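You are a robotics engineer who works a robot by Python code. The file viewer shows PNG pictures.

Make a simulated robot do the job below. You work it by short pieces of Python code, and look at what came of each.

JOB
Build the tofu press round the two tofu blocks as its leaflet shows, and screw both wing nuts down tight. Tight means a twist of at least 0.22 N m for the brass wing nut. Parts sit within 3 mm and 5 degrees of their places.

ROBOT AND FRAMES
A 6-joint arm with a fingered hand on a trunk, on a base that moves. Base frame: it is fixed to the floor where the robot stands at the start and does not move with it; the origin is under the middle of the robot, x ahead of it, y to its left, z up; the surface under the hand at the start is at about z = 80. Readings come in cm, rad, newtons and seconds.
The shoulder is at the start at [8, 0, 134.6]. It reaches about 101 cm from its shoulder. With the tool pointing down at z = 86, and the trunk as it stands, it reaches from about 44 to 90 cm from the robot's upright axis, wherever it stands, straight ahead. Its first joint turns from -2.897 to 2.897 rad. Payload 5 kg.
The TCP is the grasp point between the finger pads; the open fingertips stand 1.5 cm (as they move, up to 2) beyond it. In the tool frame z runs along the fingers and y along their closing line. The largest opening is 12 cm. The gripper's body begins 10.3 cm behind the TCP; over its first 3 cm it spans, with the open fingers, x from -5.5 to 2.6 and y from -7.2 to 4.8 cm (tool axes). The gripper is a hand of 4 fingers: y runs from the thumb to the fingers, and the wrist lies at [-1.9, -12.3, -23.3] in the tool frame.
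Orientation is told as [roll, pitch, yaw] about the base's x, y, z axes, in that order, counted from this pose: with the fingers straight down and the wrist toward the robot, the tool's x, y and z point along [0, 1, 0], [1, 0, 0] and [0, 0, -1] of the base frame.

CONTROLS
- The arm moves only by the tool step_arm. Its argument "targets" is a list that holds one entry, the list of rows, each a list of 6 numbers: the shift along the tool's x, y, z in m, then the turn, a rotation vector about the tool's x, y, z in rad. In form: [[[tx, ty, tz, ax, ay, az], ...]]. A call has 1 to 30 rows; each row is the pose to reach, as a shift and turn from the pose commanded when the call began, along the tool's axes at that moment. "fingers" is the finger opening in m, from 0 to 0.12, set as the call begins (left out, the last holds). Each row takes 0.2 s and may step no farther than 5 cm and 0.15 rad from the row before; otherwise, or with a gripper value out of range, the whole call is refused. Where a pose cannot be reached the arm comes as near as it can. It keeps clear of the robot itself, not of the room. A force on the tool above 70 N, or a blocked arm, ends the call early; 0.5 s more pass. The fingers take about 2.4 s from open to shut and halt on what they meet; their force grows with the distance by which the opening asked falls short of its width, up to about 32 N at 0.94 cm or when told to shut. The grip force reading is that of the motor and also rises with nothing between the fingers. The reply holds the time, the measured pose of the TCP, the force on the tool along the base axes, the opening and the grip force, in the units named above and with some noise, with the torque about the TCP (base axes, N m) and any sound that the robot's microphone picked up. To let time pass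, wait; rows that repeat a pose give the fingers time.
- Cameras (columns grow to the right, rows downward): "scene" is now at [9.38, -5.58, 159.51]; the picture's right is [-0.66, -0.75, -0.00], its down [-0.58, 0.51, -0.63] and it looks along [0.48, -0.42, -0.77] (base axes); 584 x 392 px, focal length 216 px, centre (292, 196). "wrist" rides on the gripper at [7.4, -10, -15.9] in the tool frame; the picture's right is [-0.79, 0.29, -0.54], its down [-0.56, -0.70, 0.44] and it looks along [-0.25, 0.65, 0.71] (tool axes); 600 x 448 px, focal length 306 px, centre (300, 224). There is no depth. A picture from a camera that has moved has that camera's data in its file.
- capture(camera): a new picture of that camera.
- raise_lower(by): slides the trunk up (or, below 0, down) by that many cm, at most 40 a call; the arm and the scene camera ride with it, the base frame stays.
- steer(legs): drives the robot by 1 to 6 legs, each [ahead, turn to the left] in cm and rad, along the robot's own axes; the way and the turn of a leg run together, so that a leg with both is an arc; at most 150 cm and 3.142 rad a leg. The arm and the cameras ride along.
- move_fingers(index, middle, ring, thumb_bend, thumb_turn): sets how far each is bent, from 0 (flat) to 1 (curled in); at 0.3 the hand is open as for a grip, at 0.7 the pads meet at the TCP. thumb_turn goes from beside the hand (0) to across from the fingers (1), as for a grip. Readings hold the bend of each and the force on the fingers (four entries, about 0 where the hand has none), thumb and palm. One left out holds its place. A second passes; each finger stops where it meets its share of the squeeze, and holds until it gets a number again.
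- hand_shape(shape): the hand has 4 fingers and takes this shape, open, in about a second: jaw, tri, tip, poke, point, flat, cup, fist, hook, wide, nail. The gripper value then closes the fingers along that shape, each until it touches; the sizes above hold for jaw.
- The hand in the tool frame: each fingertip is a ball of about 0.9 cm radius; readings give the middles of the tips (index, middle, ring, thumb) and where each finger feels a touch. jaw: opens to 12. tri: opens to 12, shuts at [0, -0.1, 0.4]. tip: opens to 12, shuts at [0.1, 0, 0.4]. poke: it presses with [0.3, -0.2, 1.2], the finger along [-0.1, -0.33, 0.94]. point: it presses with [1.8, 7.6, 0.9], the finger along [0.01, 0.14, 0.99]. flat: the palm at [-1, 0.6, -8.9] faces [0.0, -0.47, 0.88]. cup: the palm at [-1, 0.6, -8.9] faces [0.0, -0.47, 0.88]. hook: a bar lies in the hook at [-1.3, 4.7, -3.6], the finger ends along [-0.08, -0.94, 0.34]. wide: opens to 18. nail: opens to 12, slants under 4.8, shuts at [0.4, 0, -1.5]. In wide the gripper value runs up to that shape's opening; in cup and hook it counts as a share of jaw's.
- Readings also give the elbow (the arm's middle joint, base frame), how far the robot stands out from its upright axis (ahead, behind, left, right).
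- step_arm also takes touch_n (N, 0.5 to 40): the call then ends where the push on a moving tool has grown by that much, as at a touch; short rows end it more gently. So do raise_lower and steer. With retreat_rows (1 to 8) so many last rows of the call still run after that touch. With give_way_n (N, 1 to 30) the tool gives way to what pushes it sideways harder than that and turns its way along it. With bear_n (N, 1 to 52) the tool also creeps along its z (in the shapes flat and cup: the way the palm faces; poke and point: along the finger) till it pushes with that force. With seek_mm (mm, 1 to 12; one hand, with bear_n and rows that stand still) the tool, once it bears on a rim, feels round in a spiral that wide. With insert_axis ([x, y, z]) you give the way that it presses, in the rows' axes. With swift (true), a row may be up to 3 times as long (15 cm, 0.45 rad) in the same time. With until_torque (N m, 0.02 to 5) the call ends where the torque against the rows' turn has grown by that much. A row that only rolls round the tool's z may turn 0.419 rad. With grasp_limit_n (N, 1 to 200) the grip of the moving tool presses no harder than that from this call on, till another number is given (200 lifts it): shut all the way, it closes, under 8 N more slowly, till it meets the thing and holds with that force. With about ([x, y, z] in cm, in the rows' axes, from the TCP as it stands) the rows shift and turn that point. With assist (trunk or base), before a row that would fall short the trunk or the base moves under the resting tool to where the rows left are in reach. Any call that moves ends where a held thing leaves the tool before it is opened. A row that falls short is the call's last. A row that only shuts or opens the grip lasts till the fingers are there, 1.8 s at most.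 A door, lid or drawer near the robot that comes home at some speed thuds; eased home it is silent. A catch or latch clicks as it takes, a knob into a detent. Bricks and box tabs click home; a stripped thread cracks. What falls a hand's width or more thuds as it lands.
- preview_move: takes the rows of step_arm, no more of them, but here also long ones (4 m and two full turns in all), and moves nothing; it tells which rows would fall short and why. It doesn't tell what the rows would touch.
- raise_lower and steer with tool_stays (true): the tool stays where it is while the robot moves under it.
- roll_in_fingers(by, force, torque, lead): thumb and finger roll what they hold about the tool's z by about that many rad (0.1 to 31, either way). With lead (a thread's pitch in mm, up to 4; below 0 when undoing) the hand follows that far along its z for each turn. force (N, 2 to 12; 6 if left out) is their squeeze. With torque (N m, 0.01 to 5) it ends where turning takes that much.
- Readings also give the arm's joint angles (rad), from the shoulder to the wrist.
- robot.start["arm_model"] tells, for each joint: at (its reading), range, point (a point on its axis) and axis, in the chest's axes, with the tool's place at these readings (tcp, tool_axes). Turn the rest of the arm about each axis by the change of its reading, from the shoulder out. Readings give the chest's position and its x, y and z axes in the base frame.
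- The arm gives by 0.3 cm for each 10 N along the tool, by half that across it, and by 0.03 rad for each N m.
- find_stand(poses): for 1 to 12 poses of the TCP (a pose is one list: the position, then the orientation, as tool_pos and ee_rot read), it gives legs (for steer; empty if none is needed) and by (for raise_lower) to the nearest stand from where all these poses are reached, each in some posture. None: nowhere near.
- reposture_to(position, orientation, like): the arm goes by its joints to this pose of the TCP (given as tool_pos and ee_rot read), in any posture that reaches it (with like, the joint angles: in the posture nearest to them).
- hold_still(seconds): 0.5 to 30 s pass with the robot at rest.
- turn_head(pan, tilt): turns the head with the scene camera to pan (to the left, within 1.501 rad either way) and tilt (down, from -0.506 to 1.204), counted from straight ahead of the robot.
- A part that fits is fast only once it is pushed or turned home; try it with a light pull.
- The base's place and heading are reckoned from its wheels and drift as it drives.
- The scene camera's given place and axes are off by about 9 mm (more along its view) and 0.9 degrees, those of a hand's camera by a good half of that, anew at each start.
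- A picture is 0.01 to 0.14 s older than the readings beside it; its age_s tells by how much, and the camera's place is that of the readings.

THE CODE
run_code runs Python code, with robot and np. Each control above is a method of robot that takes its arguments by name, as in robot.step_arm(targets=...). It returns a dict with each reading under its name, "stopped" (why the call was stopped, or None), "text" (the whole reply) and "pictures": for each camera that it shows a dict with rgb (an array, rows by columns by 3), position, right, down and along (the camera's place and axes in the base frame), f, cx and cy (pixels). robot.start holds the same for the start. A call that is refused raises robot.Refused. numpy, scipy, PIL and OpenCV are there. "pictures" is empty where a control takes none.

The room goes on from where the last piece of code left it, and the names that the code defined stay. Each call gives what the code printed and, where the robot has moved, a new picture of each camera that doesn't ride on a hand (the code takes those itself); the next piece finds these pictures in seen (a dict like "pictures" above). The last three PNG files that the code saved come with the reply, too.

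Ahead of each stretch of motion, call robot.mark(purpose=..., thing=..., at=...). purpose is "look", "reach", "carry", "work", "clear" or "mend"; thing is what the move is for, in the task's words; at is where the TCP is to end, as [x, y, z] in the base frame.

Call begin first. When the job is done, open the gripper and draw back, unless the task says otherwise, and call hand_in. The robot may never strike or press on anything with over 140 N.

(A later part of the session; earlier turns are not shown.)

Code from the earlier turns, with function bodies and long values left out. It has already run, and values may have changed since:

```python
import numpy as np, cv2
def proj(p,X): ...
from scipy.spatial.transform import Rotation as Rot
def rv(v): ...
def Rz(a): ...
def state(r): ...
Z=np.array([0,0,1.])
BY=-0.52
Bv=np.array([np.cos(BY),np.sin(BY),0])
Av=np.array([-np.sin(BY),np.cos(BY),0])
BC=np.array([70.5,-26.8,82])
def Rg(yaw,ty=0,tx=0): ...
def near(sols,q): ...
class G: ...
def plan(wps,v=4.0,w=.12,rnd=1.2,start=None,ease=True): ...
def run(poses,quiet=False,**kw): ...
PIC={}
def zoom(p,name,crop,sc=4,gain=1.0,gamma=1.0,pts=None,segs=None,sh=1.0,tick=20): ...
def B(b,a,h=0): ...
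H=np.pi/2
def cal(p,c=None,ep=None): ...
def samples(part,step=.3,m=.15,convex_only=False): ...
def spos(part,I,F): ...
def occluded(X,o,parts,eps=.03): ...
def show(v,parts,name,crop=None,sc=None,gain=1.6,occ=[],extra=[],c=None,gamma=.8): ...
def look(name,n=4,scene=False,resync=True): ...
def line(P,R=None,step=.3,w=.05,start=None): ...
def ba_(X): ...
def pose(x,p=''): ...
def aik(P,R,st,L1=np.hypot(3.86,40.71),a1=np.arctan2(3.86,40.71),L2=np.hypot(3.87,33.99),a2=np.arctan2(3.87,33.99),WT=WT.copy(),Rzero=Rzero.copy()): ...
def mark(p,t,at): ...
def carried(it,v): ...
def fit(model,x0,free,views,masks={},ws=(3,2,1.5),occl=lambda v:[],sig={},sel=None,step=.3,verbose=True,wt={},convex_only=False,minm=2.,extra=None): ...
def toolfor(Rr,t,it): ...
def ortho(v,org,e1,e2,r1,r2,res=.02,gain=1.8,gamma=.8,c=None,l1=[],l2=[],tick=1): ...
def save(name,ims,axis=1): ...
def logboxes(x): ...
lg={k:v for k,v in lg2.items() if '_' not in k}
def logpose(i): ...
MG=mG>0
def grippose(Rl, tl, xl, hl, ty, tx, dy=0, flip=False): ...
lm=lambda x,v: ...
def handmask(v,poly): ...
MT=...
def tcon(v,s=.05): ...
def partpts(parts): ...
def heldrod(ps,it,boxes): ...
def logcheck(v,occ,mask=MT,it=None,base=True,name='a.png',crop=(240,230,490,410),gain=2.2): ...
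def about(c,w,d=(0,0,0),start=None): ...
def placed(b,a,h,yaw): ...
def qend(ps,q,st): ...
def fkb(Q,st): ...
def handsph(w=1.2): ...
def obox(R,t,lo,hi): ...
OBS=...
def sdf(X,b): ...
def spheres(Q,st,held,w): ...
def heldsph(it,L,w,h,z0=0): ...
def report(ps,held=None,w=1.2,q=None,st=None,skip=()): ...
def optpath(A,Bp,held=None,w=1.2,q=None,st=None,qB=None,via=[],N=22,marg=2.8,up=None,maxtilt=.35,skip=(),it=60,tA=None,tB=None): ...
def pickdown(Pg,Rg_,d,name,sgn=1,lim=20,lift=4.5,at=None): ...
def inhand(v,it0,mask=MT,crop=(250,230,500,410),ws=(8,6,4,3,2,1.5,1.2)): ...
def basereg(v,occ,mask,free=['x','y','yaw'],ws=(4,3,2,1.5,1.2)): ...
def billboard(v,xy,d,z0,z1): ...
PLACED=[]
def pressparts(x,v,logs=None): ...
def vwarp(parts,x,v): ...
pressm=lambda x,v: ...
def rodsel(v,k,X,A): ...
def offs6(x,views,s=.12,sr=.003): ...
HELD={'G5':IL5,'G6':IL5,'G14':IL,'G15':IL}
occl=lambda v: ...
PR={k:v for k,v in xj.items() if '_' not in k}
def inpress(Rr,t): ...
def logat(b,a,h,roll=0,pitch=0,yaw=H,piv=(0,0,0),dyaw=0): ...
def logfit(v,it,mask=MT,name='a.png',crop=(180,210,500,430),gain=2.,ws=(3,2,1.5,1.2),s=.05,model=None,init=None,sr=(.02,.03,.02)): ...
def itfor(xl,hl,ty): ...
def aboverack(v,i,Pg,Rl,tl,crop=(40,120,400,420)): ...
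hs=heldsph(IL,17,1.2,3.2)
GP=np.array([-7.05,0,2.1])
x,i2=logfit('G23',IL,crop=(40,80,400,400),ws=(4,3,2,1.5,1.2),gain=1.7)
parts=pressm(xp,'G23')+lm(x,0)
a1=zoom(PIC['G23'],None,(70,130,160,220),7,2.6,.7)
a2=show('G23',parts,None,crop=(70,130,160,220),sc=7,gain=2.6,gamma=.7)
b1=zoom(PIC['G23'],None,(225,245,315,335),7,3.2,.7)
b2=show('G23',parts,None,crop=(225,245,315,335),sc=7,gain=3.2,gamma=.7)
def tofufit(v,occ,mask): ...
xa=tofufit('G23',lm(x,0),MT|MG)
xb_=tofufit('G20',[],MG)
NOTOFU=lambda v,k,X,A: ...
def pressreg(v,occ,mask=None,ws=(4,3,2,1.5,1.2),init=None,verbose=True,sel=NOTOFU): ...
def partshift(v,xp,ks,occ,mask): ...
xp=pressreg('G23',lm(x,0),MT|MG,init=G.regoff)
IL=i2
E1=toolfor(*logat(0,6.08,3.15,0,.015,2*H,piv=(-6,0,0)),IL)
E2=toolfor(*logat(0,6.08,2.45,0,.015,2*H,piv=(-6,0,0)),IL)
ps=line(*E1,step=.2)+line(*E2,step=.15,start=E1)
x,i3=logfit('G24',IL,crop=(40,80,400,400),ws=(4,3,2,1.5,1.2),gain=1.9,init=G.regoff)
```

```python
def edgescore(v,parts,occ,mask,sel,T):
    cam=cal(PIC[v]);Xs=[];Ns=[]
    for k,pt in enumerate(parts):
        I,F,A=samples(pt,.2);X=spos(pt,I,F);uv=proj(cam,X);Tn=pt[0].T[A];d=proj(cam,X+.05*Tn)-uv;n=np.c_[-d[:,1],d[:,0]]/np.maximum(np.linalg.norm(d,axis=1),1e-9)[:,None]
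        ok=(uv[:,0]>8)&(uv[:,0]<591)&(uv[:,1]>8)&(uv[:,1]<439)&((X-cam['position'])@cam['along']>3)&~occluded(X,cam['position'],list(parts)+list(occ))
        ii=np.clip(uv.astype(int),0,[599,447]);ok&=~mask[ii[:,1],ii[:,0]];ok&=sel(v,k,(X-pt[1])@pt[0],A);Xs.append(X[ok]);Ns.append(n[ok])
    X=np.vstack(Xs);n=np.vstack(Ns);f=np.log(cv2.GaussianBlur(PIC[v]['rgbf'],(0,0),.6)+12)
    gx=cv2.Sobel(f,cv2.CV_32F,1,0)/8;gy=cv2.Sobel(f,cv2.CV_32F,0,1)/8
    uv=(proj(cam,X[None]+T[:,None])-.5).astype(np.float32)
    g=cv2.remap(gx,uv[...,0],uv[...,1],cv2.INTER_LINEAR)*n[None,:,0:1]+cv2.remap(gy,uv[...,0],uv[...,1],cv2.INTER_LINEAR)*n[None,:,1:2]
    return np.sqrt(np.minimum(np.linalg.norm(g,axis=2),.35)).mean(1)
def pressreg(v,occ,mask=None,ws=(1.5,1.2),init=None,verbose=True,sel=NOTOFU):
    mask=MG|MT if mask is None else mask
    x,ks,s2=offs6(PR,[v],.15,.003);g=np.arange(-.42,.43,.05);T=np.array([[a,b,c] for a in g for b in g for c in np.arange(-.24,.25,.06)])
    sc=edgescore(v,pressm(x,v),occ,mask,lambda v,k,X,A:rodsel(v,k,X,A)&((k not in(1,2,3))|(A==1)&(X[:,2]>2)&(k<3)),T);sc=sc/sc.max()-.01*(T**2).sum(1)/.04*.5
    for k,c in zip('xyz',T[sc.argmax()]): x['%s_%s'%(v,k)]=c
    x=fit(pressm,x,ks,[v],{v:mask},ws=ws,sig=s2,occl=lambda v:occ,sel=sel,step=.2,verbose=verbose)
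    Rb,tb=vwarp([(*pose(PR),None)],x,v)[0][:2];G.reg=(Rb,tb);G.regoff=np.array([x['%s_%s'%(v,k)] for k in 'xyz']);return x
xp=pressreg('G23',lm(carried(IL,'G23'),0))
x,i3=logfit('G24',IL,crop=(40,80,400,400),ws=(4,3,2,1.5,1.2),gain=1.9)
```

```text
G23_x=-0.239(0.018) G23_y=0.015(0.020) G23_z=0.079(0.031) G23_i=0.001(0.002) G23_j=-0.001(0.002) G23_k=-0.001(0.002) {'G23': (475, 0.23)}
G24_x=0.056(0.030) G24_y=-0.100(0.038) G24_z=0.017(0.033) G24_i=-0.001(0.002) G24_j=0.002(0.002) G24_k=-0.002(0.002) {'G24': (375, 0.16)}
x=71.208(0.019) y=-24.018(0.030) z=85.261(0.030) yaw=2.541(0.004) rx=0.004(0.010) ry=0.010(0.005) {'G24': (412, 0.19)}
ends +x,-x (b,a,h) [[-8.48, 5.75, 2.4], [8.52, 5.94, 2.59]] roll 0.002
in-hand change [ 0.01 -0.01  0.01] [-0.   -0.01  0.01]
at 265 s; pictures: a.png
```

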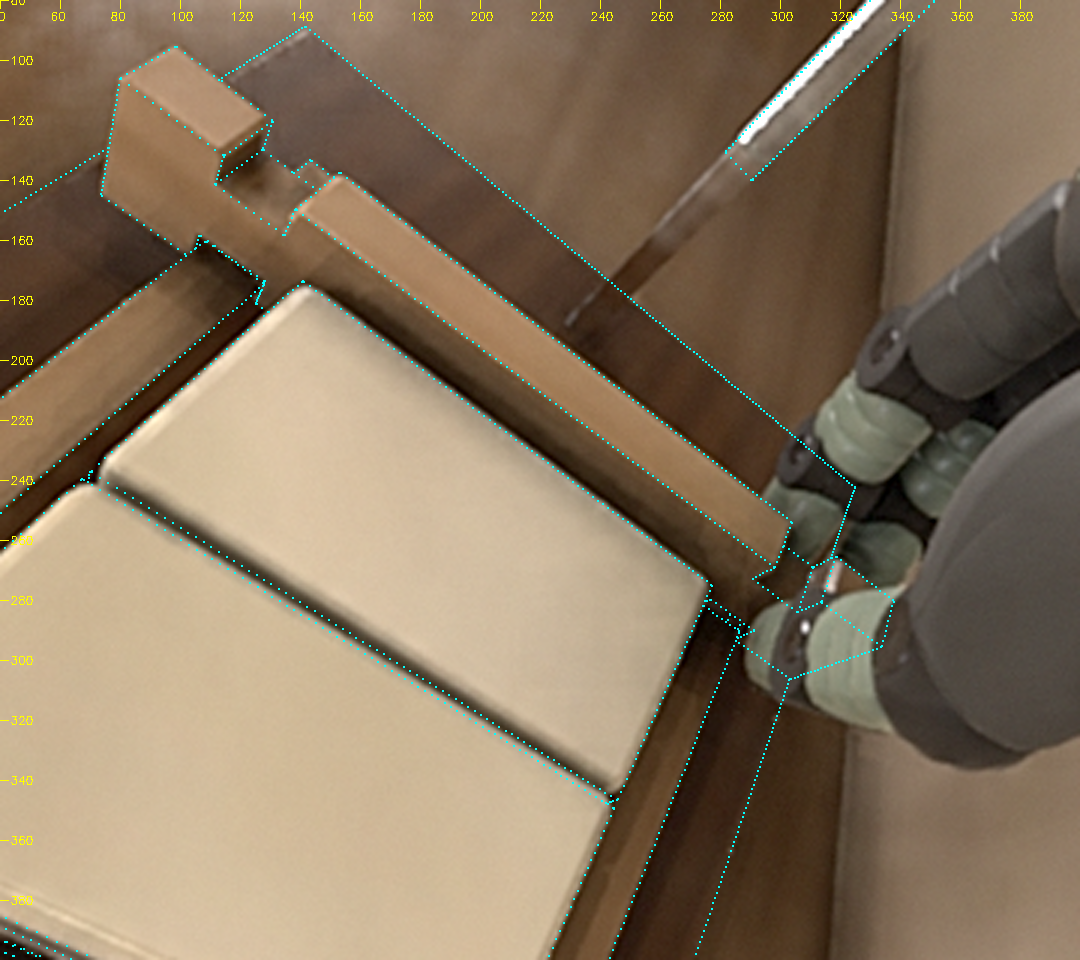

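```python
IL=(Rot.from_matrix([IL[0],i3[0]]).mean([1,3]).as_matrix(),i3[1]);IL=(IL[0],i3[1]+i3[0]@GP-IL[0]@GP)
E1=toolfor(*logat(0,6.08,2.3,0,.012,2*H,piv=(-6,0,0)),IL);E2=toolfor(*logat(0,6.08,1.75,0,.012,2*H,piv=(-6,0,0)),IL)
ps=line(*E1,step=.08,w=.004)+line(*E2,step=.1,start=E1);report(ps,hs)
run(ps,touch_n=2.)
look('G25')
x,i4=logfit('G25',IL,crop=(40,80,400,400),ws=(5,4,3,2,1.5,1.2),gain=1.9)
```

```text
rows 10 mdq 0.01 q4min 0.47 |q6|max 1.01 {'desk': '2.9(row9,held)', 'plate': '1.5(row9,held)', 'stack': '0.4(row0,held)', 'logB': '-1.0(row9,held)', 'rodL': '3.5(row9,hand12)', 'wall': '1.9(row3,hand14)', 'logF': '-1.1(row9,held)'} qend [-1.    0.79  0.    0.47  0.66 -0.96 -1.42]
t 267.3 pos [76.75, -27.78, 87.31] rot [-0.089, -0.007, 0.967] F [0.3, 0.4, 0.4] M [-0.01, -0.02, 0.0] w 0.61 ff [9.8, 10.1, 0.0, 0.1, 19.7, 0.0] q [-1.0, 0.775, 0.0, 0.504, 0.654, -0.981, -1.41] z 150.44
  >> touch: [[0.97, 0.62, 0.48], [-1.19, 0.65, 0.47], -, [-0.03, -0.6, 0.38]]
  >> stopped in row 10: the force on the tool changed by as much as was asked; the commanded pose now lies on the row's line, as far along as the tool got
G25 cam [ 76.72 -27.71  87.33] [-0.0898, -0.0042, 0.9676] read [76.75, -27.78, 87.31] [-0.089, -0.007, 0.967] w 0.61 tips [[1.04, 1.23, 0.48], [-1.26, 1.33, 0.48], [-3.37, -0.55, -7.64], [-0.13, -1.34, 0.2]] ff [9.9, 10.0, 0.0, 0.0, 19.8, 0.1] meanF [0.23, -0.32, 0.47] M [-0.03, -0.01, 0.03]
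G25_x=0.030(0.015) G25_y=0.142(0.016) G25_z=-0.070(0.030) G25_i=-0.001(0.002) G25_j=0.000(0.002) G25_k=0.001(0.002) {'G25': (371, 0.16)}
x=71.027(0.020) y=-23.777(0.031) z=84.696(0.031) yaw=2.546(0.004) rx=0.001(0.011) ry=0.008(0.005) {'G25': (388, 0.18)}
ends +x,-x (b,a,h) [[-8.61, 5.66, 1.97], [8.39, 5.89, 2.1]] roll 0.000
in-hand change [ 0.   -0.    0.01] [-0.04 -0.01 -0.  ]
at 268 s; pictures: scene, a.png
```

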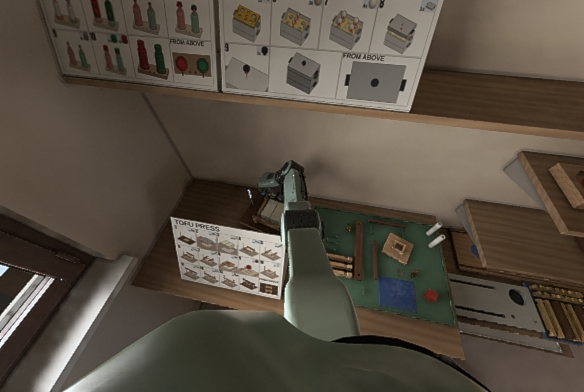

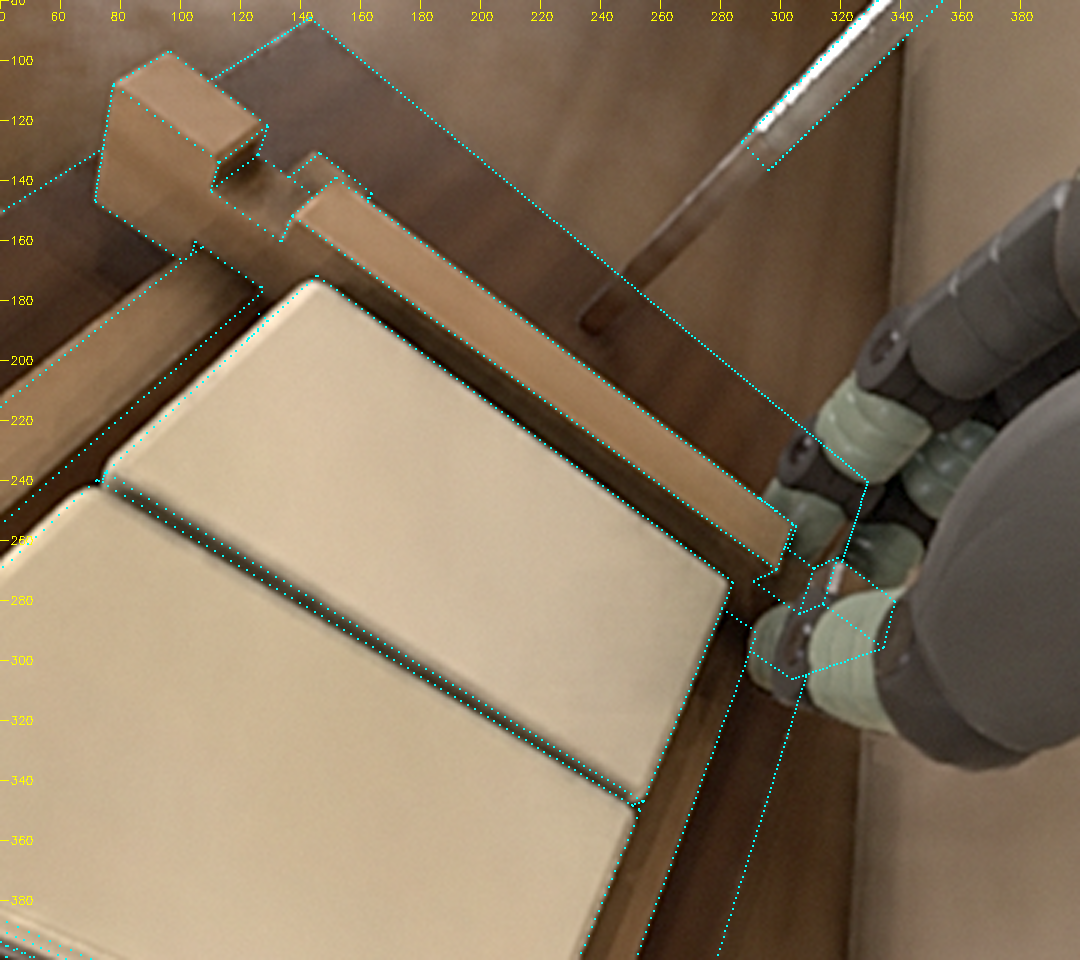

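```python
save('a.png',[np.hstack([zoom(PIC[v],None,(80,110,180,200),6,2.6,.7) for v in('G24','G25')]),np.hstack([zoom(PIC[v],None,(240,235,340,325),6,3.2,.7) for v in('G24','G25')])],0)
ims=[]
for v in('G23','G24','G25'):
    xp=pressreg(v,lm(carried(IL,v),0));Rb,tb=G.reg
    ims.append(np.vstack([ortho(v,tb+[0,0,4.8],-Rb[:,1],Rb[:,0],(-6,6),(-1.5,1.5),.012,gain=1.4,l1=[-4.7,0,4.7]),ortho(v,tb+[0,0,0],-Rb[:,1],Rb[:,0],(-16,-4),(-2,2),.012,gain=2.4,l1=[-14.1,-11.83])]))
save('b.png',ims,0)
```

```text
G23_x=-0.238(0.018) G23_y=0.016(0.020) G23_z=0.080(0.031) G23_i=0.001(0.002) G23_j=-0.001(0.002) G23_k=-0.001(0.002) {'G23': (473, 0.24)}
G24_x=0.055(0.030) G24_y=-0.101(0.039) G24_z=0.017(0.034) G24_i=-0.000(0.002) G24_j=0.002(0.002) G24_k=-0.002(0.002) {'G24': (372, 0.16)}
G25_x=0.030(0.015) G25_y=0.142(0.016) G25_z=-0.070(0.030) G25_i=-0.001(0.002) G25_j=0.000(0.002) G25_k=0.001(0.002) {'G25': (371, 0.16)}
at 268 s; pictures: a.png, b.png
```

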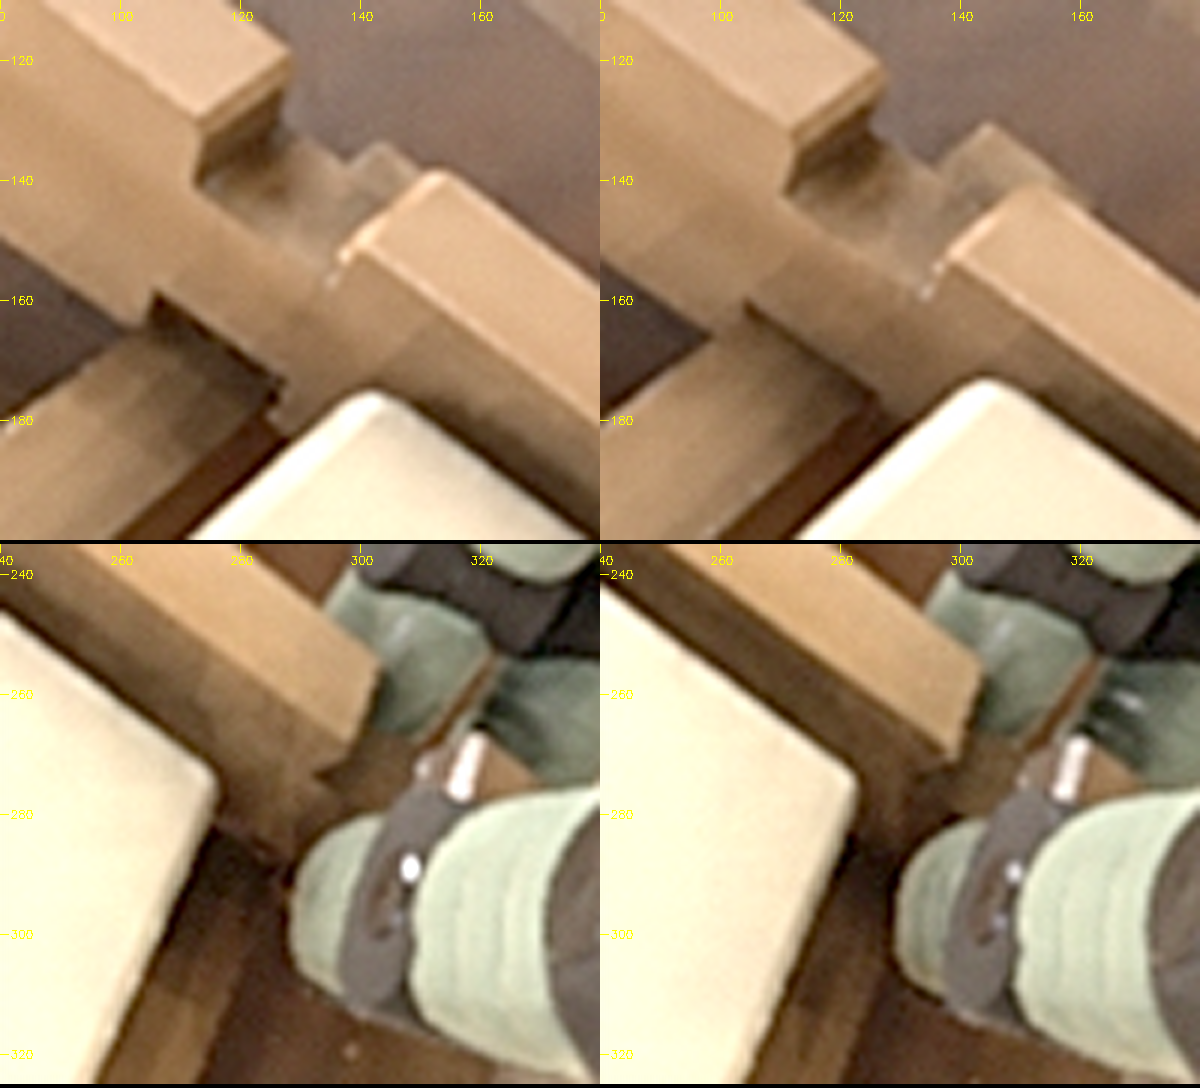

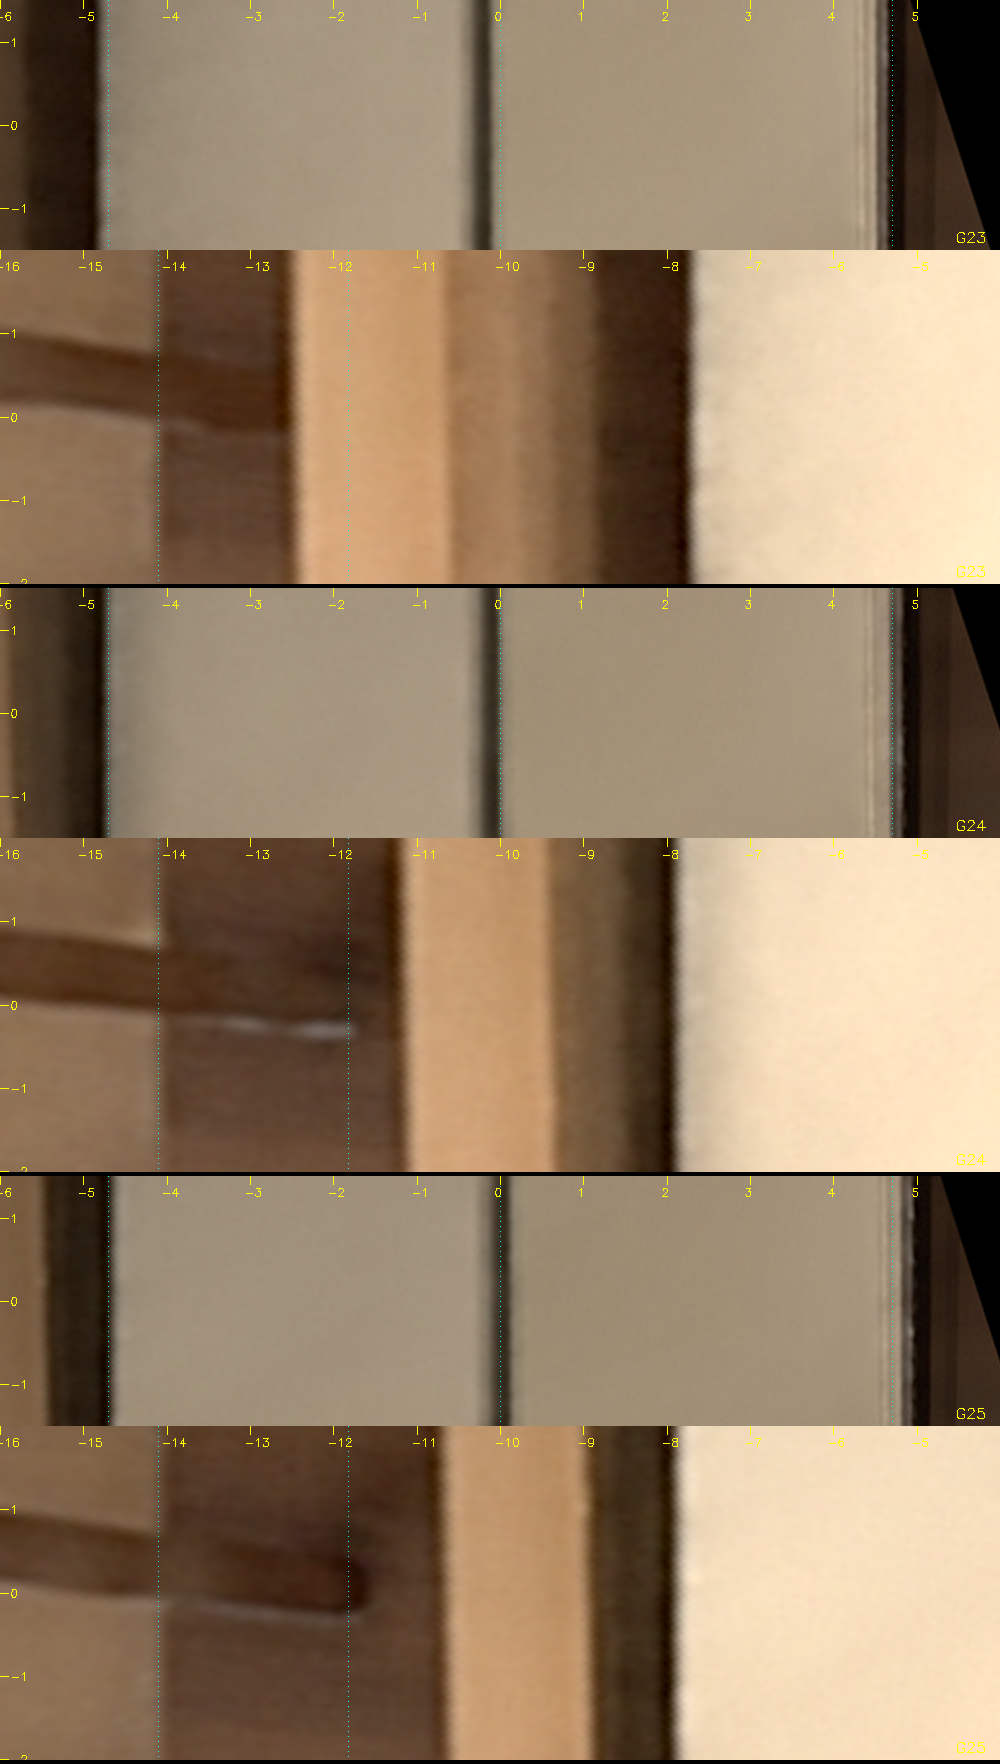

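```python
Rr,t=pose(x);c=t+Rr@[-6.1,0,.8]
P1,R1=about(c,-.022*Z-.008*Av,.16*Av+.07*Bv-.05*Z)
print(ba_(c+rv(-.022*Z-.008*Av)@(t+Rr@[6.1,0,.8]-c))-ba_(t+Rr@[6.1,0,.8]))
run(line(P1,R1,step=.04,w=.004),touch_n=2.5)
look('G26',resync=False)
x,i5=logfit('G26',i4,crop=(40,80,400,400),ws=(5,4,3,2,1.5,1.2),gain=1.9)
save('b.png',[np.hstack([zoom(PIC[v],None,(80,110,180,200),6,2.6,.7) for v in('G25','G26')]),np.hstack([zoom(PIC[v],None,(240,235,340,325),6,3.2,.7) for v in('G25','G26')])],0)
```

```text
[ 0.    0.27 -0.1 ]
t 269.5 pos [76.96, -27.66, 87.14] rot [-0.098, -0.002, 0.943] F [0.1, 1.0, -0.6] M [-0.02, -0.01, 0.01] w 0.58 ff [9.4, 10.1, 0.1, 0.0, 19.6, 0.0] q [-1.007, 0.756, 0.0, 0.539, 0.634, -0.97, -1.372] z 150.44
  >> touch: [[1.0, 0.67, 0.49], [-1.17, 0.61, 0.54], -, [-0.05, -0.58, 0.29]]
G26 cam [ 76.9 -27.7  87.2] [-0.0967, 0.0001, 0.9429] read [76.97, -27.66, 87.13] [-0.098, -0.003, 0.943] w 0.58 tips [[1.04, 1.23, 0.48], [-1.26, 1.33, 0.48], [-3.37, -0.55, -7.64], [-0.13, -1.34, 0.2]] ff [10.0, 10.0, 0.1, 0.1, 19.6, 0.0] meanF [-0.04, -0.02, 0.05] M [-0.01, 0.01, 0.01]
G26_x=-0.046(0.016) G26_y=-0.054(0.018) G26_z=-0.000(0.029) G26_i=-0.002(0.002) G26_j=0.001(0.002) G26_k=-0.001(0.002) {'G26': (407, 0.17)}
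x=71.308(0.020) y=-23.706(0.031) z=84.470(0.031) yaw=2.528(0.004) rx=0.001(0.011) ry=0.020(0.005) {'G26': (386, 0.17)}
ends +x,-x (b,a,h) [[-8.47, 6.21, 1.57], [8.53, 6.16, 1.9]] roll -0.001
in-hand change [-0.01  0.01  0.01] [-0.02 -0.01  0.01]
at 270 s; pictures: scene, a.png, b.png
```

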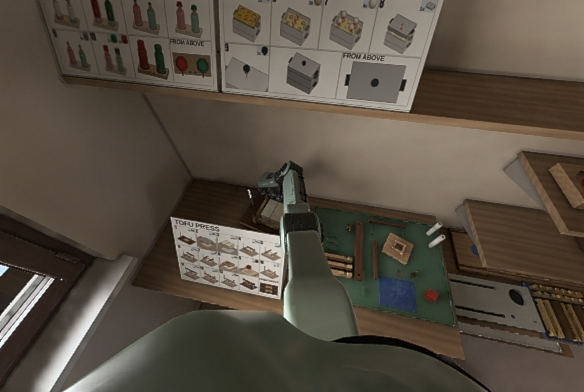

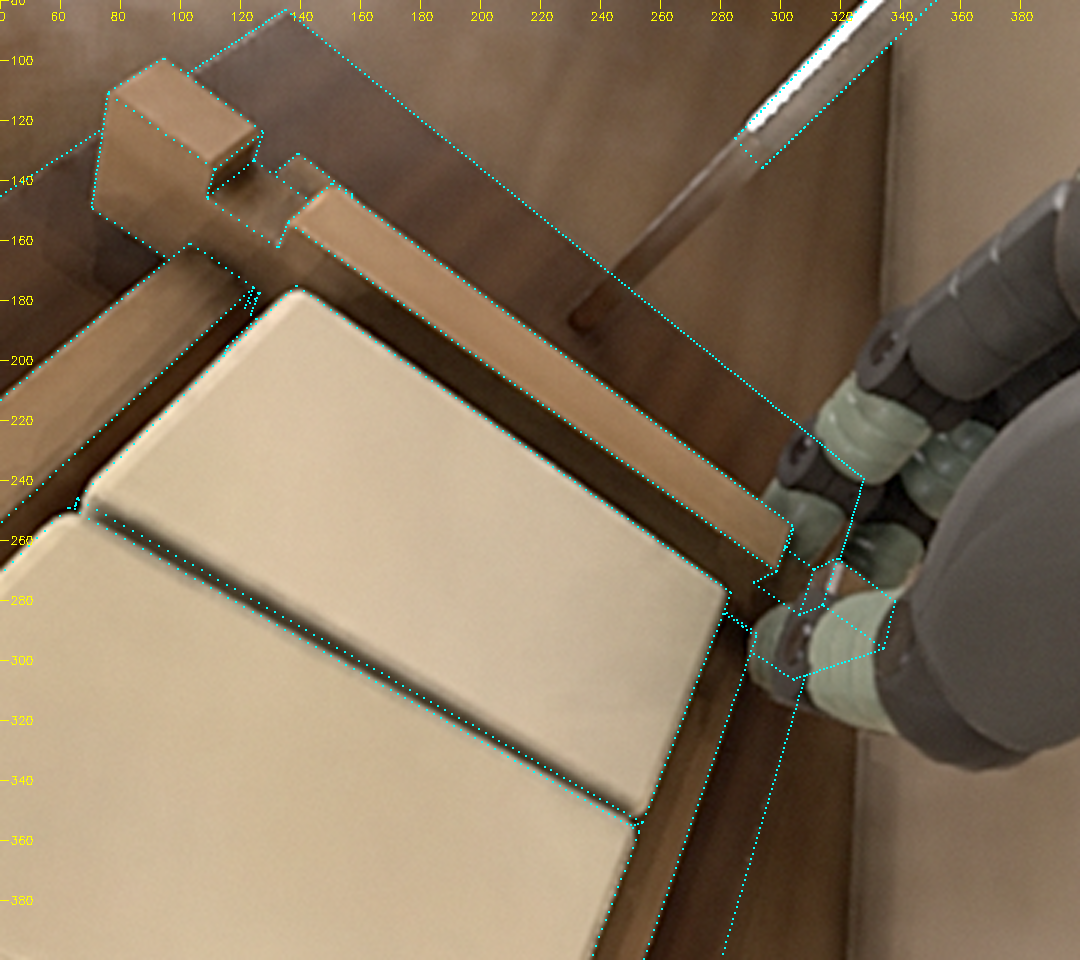

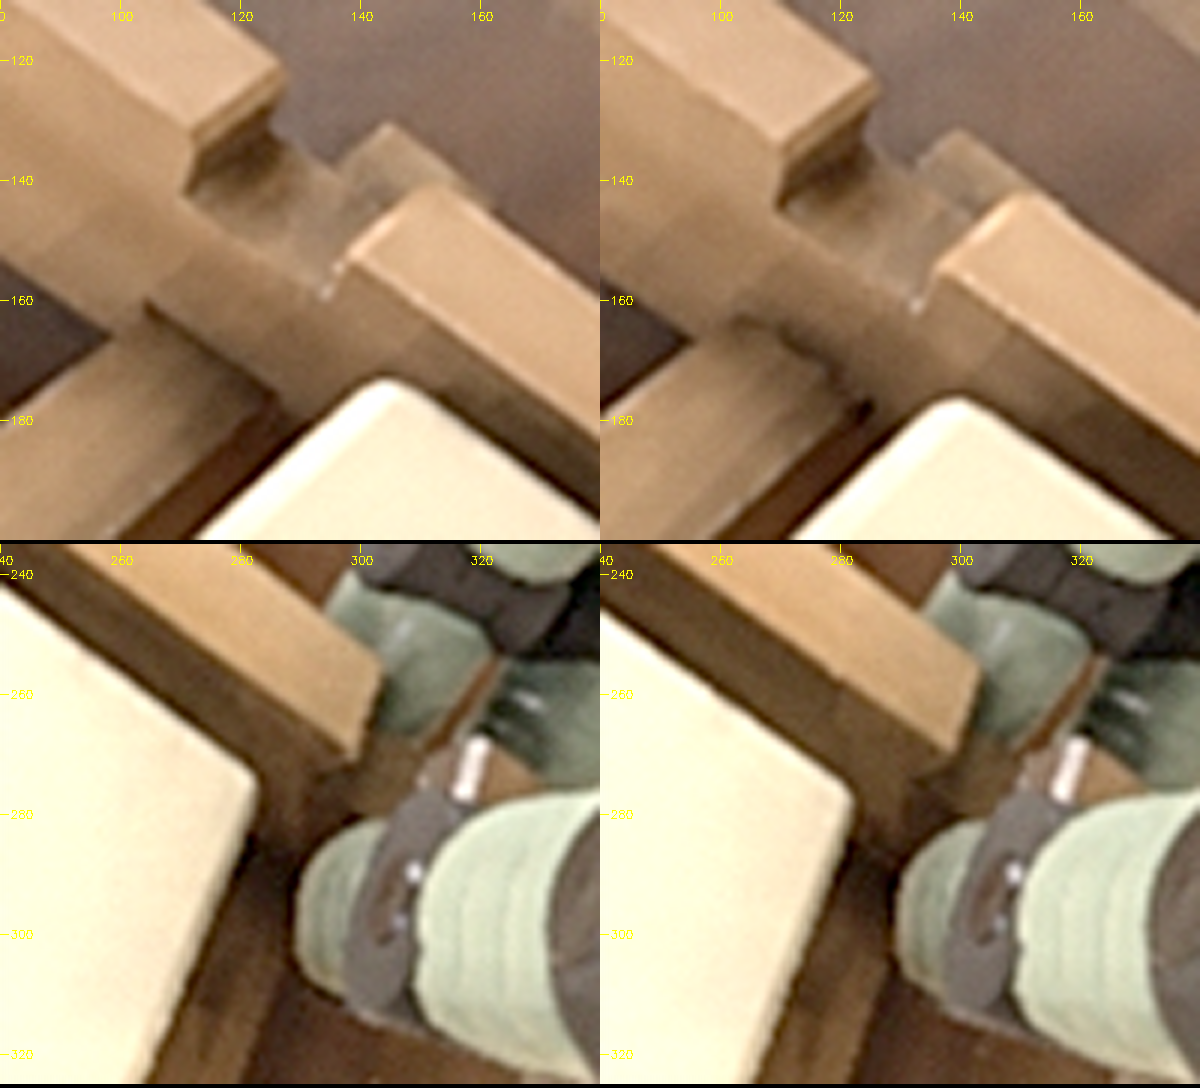

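```python
z0=G.last['tool_pos'][2]
r=run(line(G.P-[0,0,.45]-.02*Av,step=.07),touch_n=2.)
print('sank',z0-r['tool_pos'][2])
look('G27',resync=False)
x,i6=logfit('G27',i5,crop=(40,80,400,400),ws=(3,2,1.5,1.2),gain=1.9);print(G.last['touch'])
```

```text
t 271.0 pos [76.99, -27.69, 87.12] rot [-0.098, -0.003, 0.943] F [-0.5, 0.6, 1.2] M [0.0, -0.02, 0.0] w 0.58 ff [11.0, 9.8, 0.0, 0.1, 19.7, 0.1] q [-1.007, 0.759, 0.0, 0.532, 0.637, -0.969, -1.375] z 150.44
  >> touch: [[1.09, 0.68, 0.64], [-1.23, 0.66, 0.49], -, [-0.03, -0.56, 0.32]]
  >> stopped in row 2: the force on the tool changed by as much as was asked; the commanded pose now lies on the row's line, as far along as the tool got
sank 0.009999999999990905
G27 cam [ 76.93 -27.73  87.19] [-0.0962, -0.0003, 0.943] read [77.0, -27.68, 87.12] [-0.098, -0.003, 0.943] w 0.58 tips [[1.04, 1.23, 0.48], [-1.26, 1.33, 0.48], [-3.37, -0.55, -7.64], [-0.13, -1.34, 0.2]] ff [11.1, 9.9, 0.0, 0.1, 19.8, 0.0] meanF [-0.22, 0.28, 0.82] M [-0.03, 0.0, 0.03]
G27_x=-0.038(0.016) G27_y=-0.056(0.018) G27_z=-0.003(0.029) G27_i=-0.001(0.002) G27_j=0.000(0.002) G27_k=-0.001(0.002) {'G27': (411, 0.19)}
x=71.338(0.020) y=-23.728(0.031) z=84.457(0.031) yaw=2.528(0.004) rx=0.001(0.011) ry=0.020(0.005) {'G27': (387, 0.18)}
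ends +x,-x (b,a,h) [[-8.44, 6.21, 1.56], [8.56, 6.16, 1.89]] roll -0.001
in-hand change [-0.  0. -0.] [-0. -0.  0.]
[[1.08, 0.69, 0.62], [-1.15, 0.53, 0.47], None, [-0.11, -0.57, 0.33]]
at 271 s; pictures: scene, a.png
```

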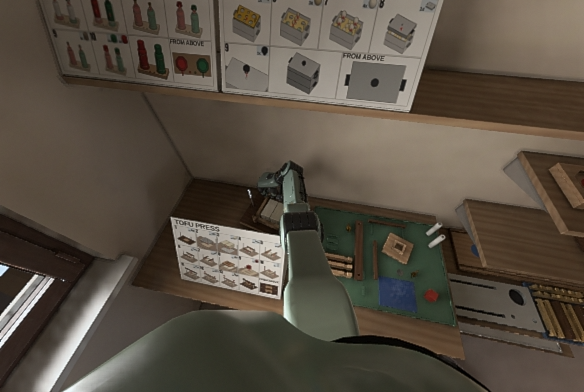

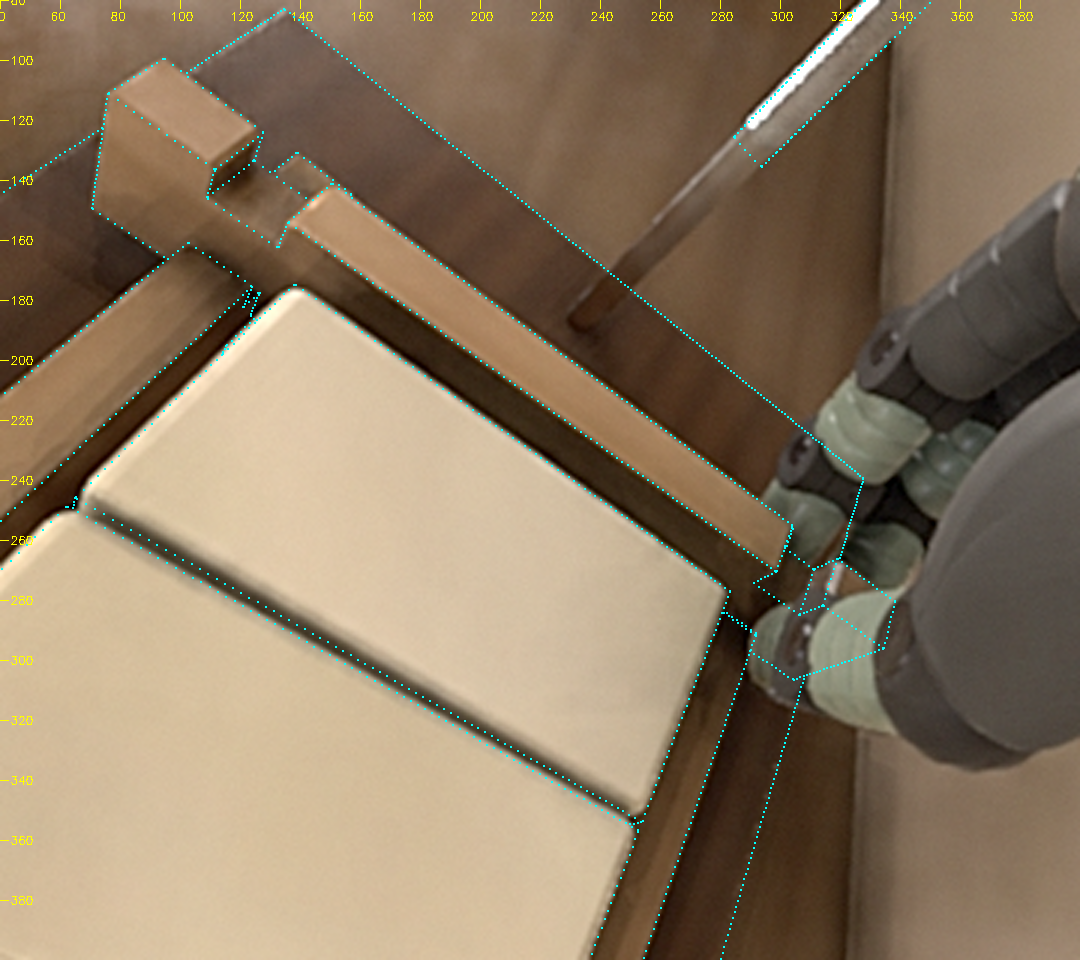

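```python
mark('clear','third notched log',G.P+[0,0,3])
G.P=G.P+[0,0,.06]
r=run([(G.P,G.R)]*3,fingers=.018)
look('G28',resync=False)
xp=pressreg('G28',[(*logat(0,6.08,1.2,0,0,2*H),logboxes(lg))],MG)
show('G28',pressm(xp,'G28')+[(*logat(0,6.08,1.2,0,0,2*H),logboxes(lg))],'a.png',crop=(40,80,400,400),gain=1.9)
```

```text
t 273.4 pos [77.01, -27.67, 87.11] rot [-0.096, -0.003, 0.943] F [1.0, 0.5, 0.1] M [0.0, 0.0, 0.02] w 1.84 ff [0.3, 0.0, 0.0, 0.0, 0.0, 0.0] q [-1.007, 0.759, 0.0, 0.532, 0.637, -0.967, -1.375] z 150.44
  >> mean force: [-0.14, -0.04, 0.7]
G28 cam [ 76.94 -27.72  87.18] [-0.0959, -0.0002, 0.9427] read [77.01, -27.68, 87.11] [-0.096, -0.003, 0.943] w 1.77 tips [[1.2, 1.78, 0.47], [-1.09, 1.77, 0.46], [-3.27, -0.81, -6.56], [0.07, -1.92, 0.38]] ff [0.4, 0.0, 0.1, 0.0, 0.0, 0.0] meanF [-0.03, 0.27, 0.48] M [0.0, -0.01, -0.03]
G28_x=-0.008(0.018) G28_y=0.019(0.016) G28_z=-0.129(0.036) G28_i=0.000(0.002) G28_j=0.002(0.002) G28_k=-0.001(0.002) {'G28': (402, 0.16)}
at 274 s; pictures: scene, a.png
```

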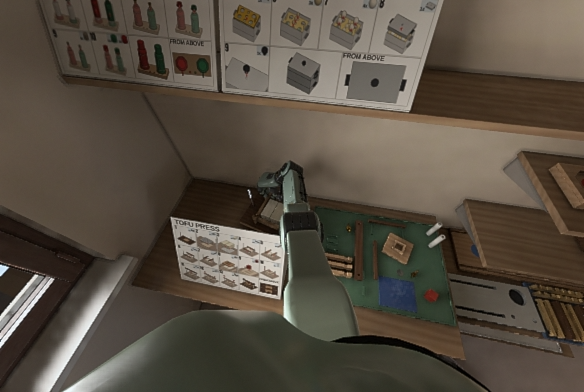

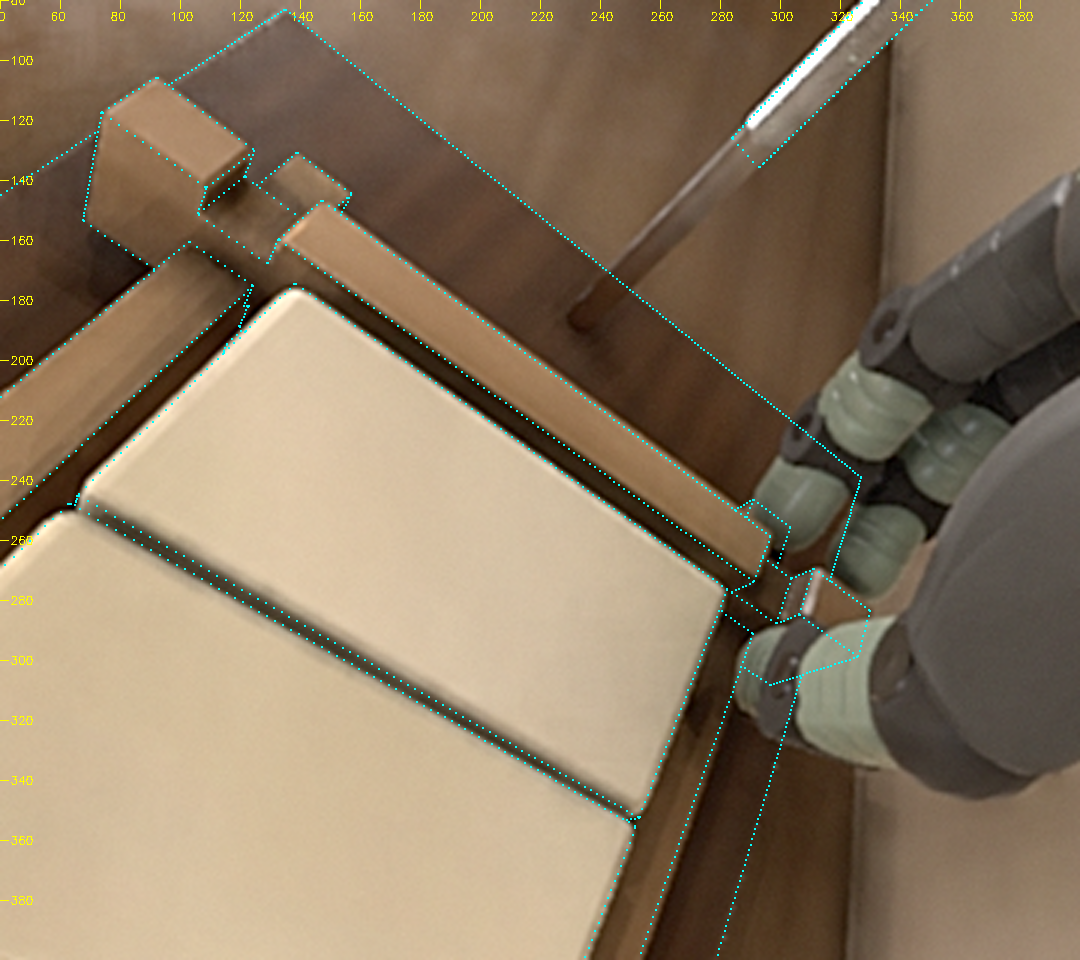

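```python
PLACED.append(('G28',0,6.08,1.2,2*H,logboxes(lg)))
OBS['logL']=obox(Rz(BY),BC,[-8.6,5.4,0],[8.6,6.7,4.4])
Rl,tl=logpose(2)
Pg,RgL=grippose(Rl,tl,-7.1,2.12,.06,.13,.07)
it0=itfor(-7.1,2.12,.06);q,st=state(G.last);G.reg=pose(PR)
E=toolfor(*logat(0,-6.08,1.7,0,0,2*H),it0);report([E],None,q=near(aik(*E,st),q))
A_=(G.P+[0,0,2.5],G.R)
w1=optpath(A_,(Pg+[0,0,5],RgL),None,w=1.8,via=[(B(6,-10,18),Rg(BY+1.,0,0))],N=24)
ps=plan(w1+[(Pg+[0,0,2.4],RgL)],4.4,.14,.6);assert report(ps,w=1.8)
run(ps[:3],quiet=True)
mark('reach','fourth notched log',Pg)
run(ps[3:],fingers=.015)
d=aboverack('G29',2,Pg,Rl,tl)
```

```text
rows 1 mdq 0.00 q4min 0.62 |q6|max 1.25 {'plate': '2.8(row0,hand7)', 'stack': '0.2(row0,hand8)', 'logB': '0.1(row0,hand6)', 'wall': '3.5(row0,arm)'} qend [-0.8   0.71  0.    0.62  0.67 -1.25 -1.46]
opt cost 20.2 pen 0.33
rows 14 mdq 0.28 q4min 0.67 |q6|max 1.37 {'desk': '2.8(row13,hand7)', 'stack': '1.3(row0,hand0)', 'logB': '1.7(row0,hand6)', 'rack': '0.5(row13,hand7)', 'rodR': '3.0(row4,hand2)', 'rodL': '3.4(row0,hand12)', 'wall': '2.0(row0,hand14)', 'logL': '0.5(row0,hand6)'} qend [-0.28 -0.08  0.    1.78  0.28 -1.27 -0.47]
t 277.6 pos [40.13, -56.53, 85.96] rot [0.064, 0.132, -0.365] F [-0.6, -0.3, 0.3] M [0.03, 0.0, 0.03] w 1.41 ff [0.0, 0.0, 0.1, 0.1, 0.0, 0.0] q [-0.274, -0.075, 0.0, 1.787, 0.29, -1.281, -0.483] z 150.5
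G29 cam [ 40.4  -56.52  86.01] [0.0615, 0.1336, -0.363] read [40.14, -56.53, 85.99] [0.06, 0.132, -0.364] w 1.41 tips [[1.25, 1.67, 0.45], [-1.03, 1.63, 0.52], [-3.34, -0.81, -6.49], [-0.06, -1.79, 0.37]] ff [0.1, 0.0, 0.0, 0.0, 0.0, 0.0] meanF [-0.15, -0.39, -0.42] M [-0.03, 0.01, -0.02]
tx=0.089(0.011) ty=0.007(0.015) tz=-0.032(0.035) {'G29': (642, 0.23)}
rack offset uvz [ 0.08  0.04 -0.03]
[[-5.96 -1.55  4.58]
 [-8.24 -1.51  4.38]
 [-7.32  1.86  5.04]] [-0.13  0.17  2.58]
at 278 s; pictures: scene, b.png
```

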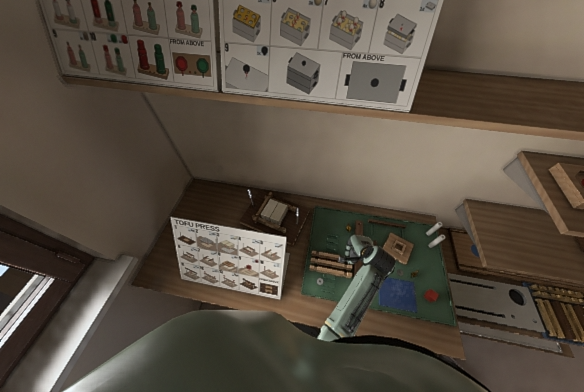

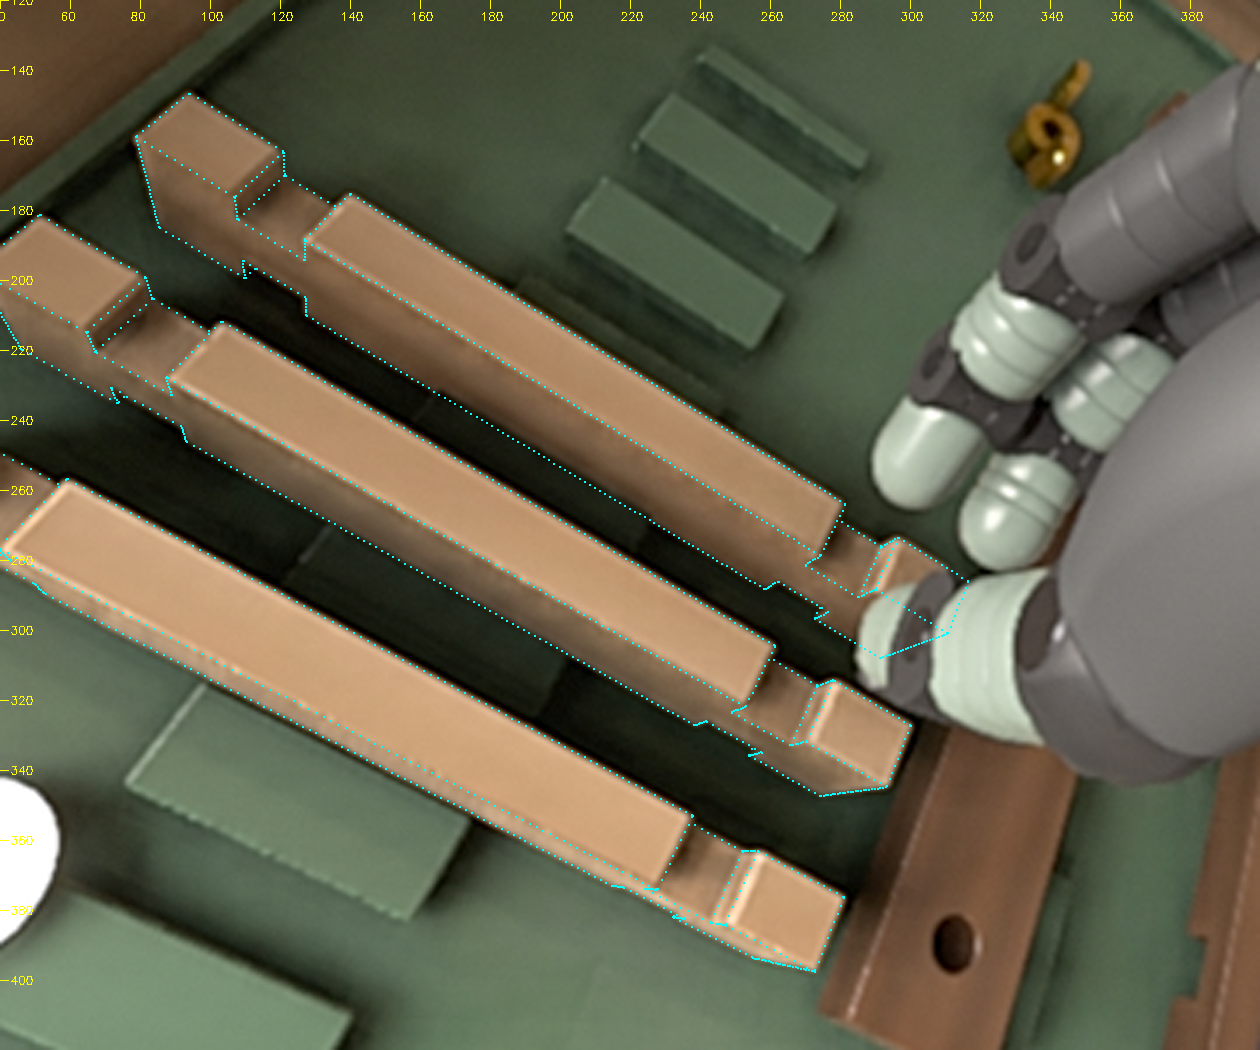

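```python
if pickdown(Pg,RgL,d,'fourth notched log',at=B(7,-6.09,4.4)):
    look('G30')
    IL=inhand('G30',it0,crop=(50,90,370,340))
```

```text
t 280.8 pos [40.71, -56.31, 83.29] rot [0.062, 0.132, -0.373] F [0.5, -0.3, 0.2] M [0.0, -0.01, 0.01] w 1.4 ff [0.0, 0.0, 0.0, 0.0, 0.2, 0.0] q [-0.29, -0.073, 0.0, 1.707, 0.284, -1.201, -0.482] z 150.49
t 281.9 pos [40.68, -56.39, 83.15] rot [0.062, 0.132, -0.373] F [0.9, -0.4, 0.2] M [0.02, -0.03, 0.0] w 0.78 ff [8.8, 10.1, 0.0, 0.0, 18.8, 0.1] q [-0.29, -0.072, 0.0, 1.705, 0.286, -1.199, -0.483] z 150.49
  >> mean force: [-0.21, 0.04, 0.52]
  >> touch: [[1.09, 0.69, 0.42], [-1.07, 0.7, 0.55], -, [-0.06, -0.52, 0.29]]
[[1.01, 1.3, 0.49], [-1.12, 1.24, 0.46], [-3.37, -0.77, -6.99], [0.04, -1.28, 0.31]]
G30 cam [ 40.78 -56.52  87.98] [0.0598, 0.1347, -0.3706] read [40.68, -56.6, 87.82] [0.059, 0.132, -0.371] w 0.69 tips [[1.01, 1.3, 0.49], [-1.12, 1.24, 0.46], [-3.25, -0.45, -7.66], [0.04, -1.28, 0.31]] ff [8.6, 9.8, 0.0, 0.0, 18.2, 0.0] meanF [0.15, 0.08, -0.39] M [0.01, 0.01, -0.01]
x=43.049(0.024) y=-49.971(0.018) z=85.359(0.039) yaw=1.183(0.005) rx=0.179(0.008) ry=0.034(0.008) {'G30': (410, 0.19)}
touch in log [[-5.89, -0.6, 2.1], [-7.94, -0.58, 1.88], [-6.96, 0.6, 2.16]]
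[ 0.04 -0.09  0.02] [6.76 0.1  3.04]
at 284 s; pictures: scene, a.png
```

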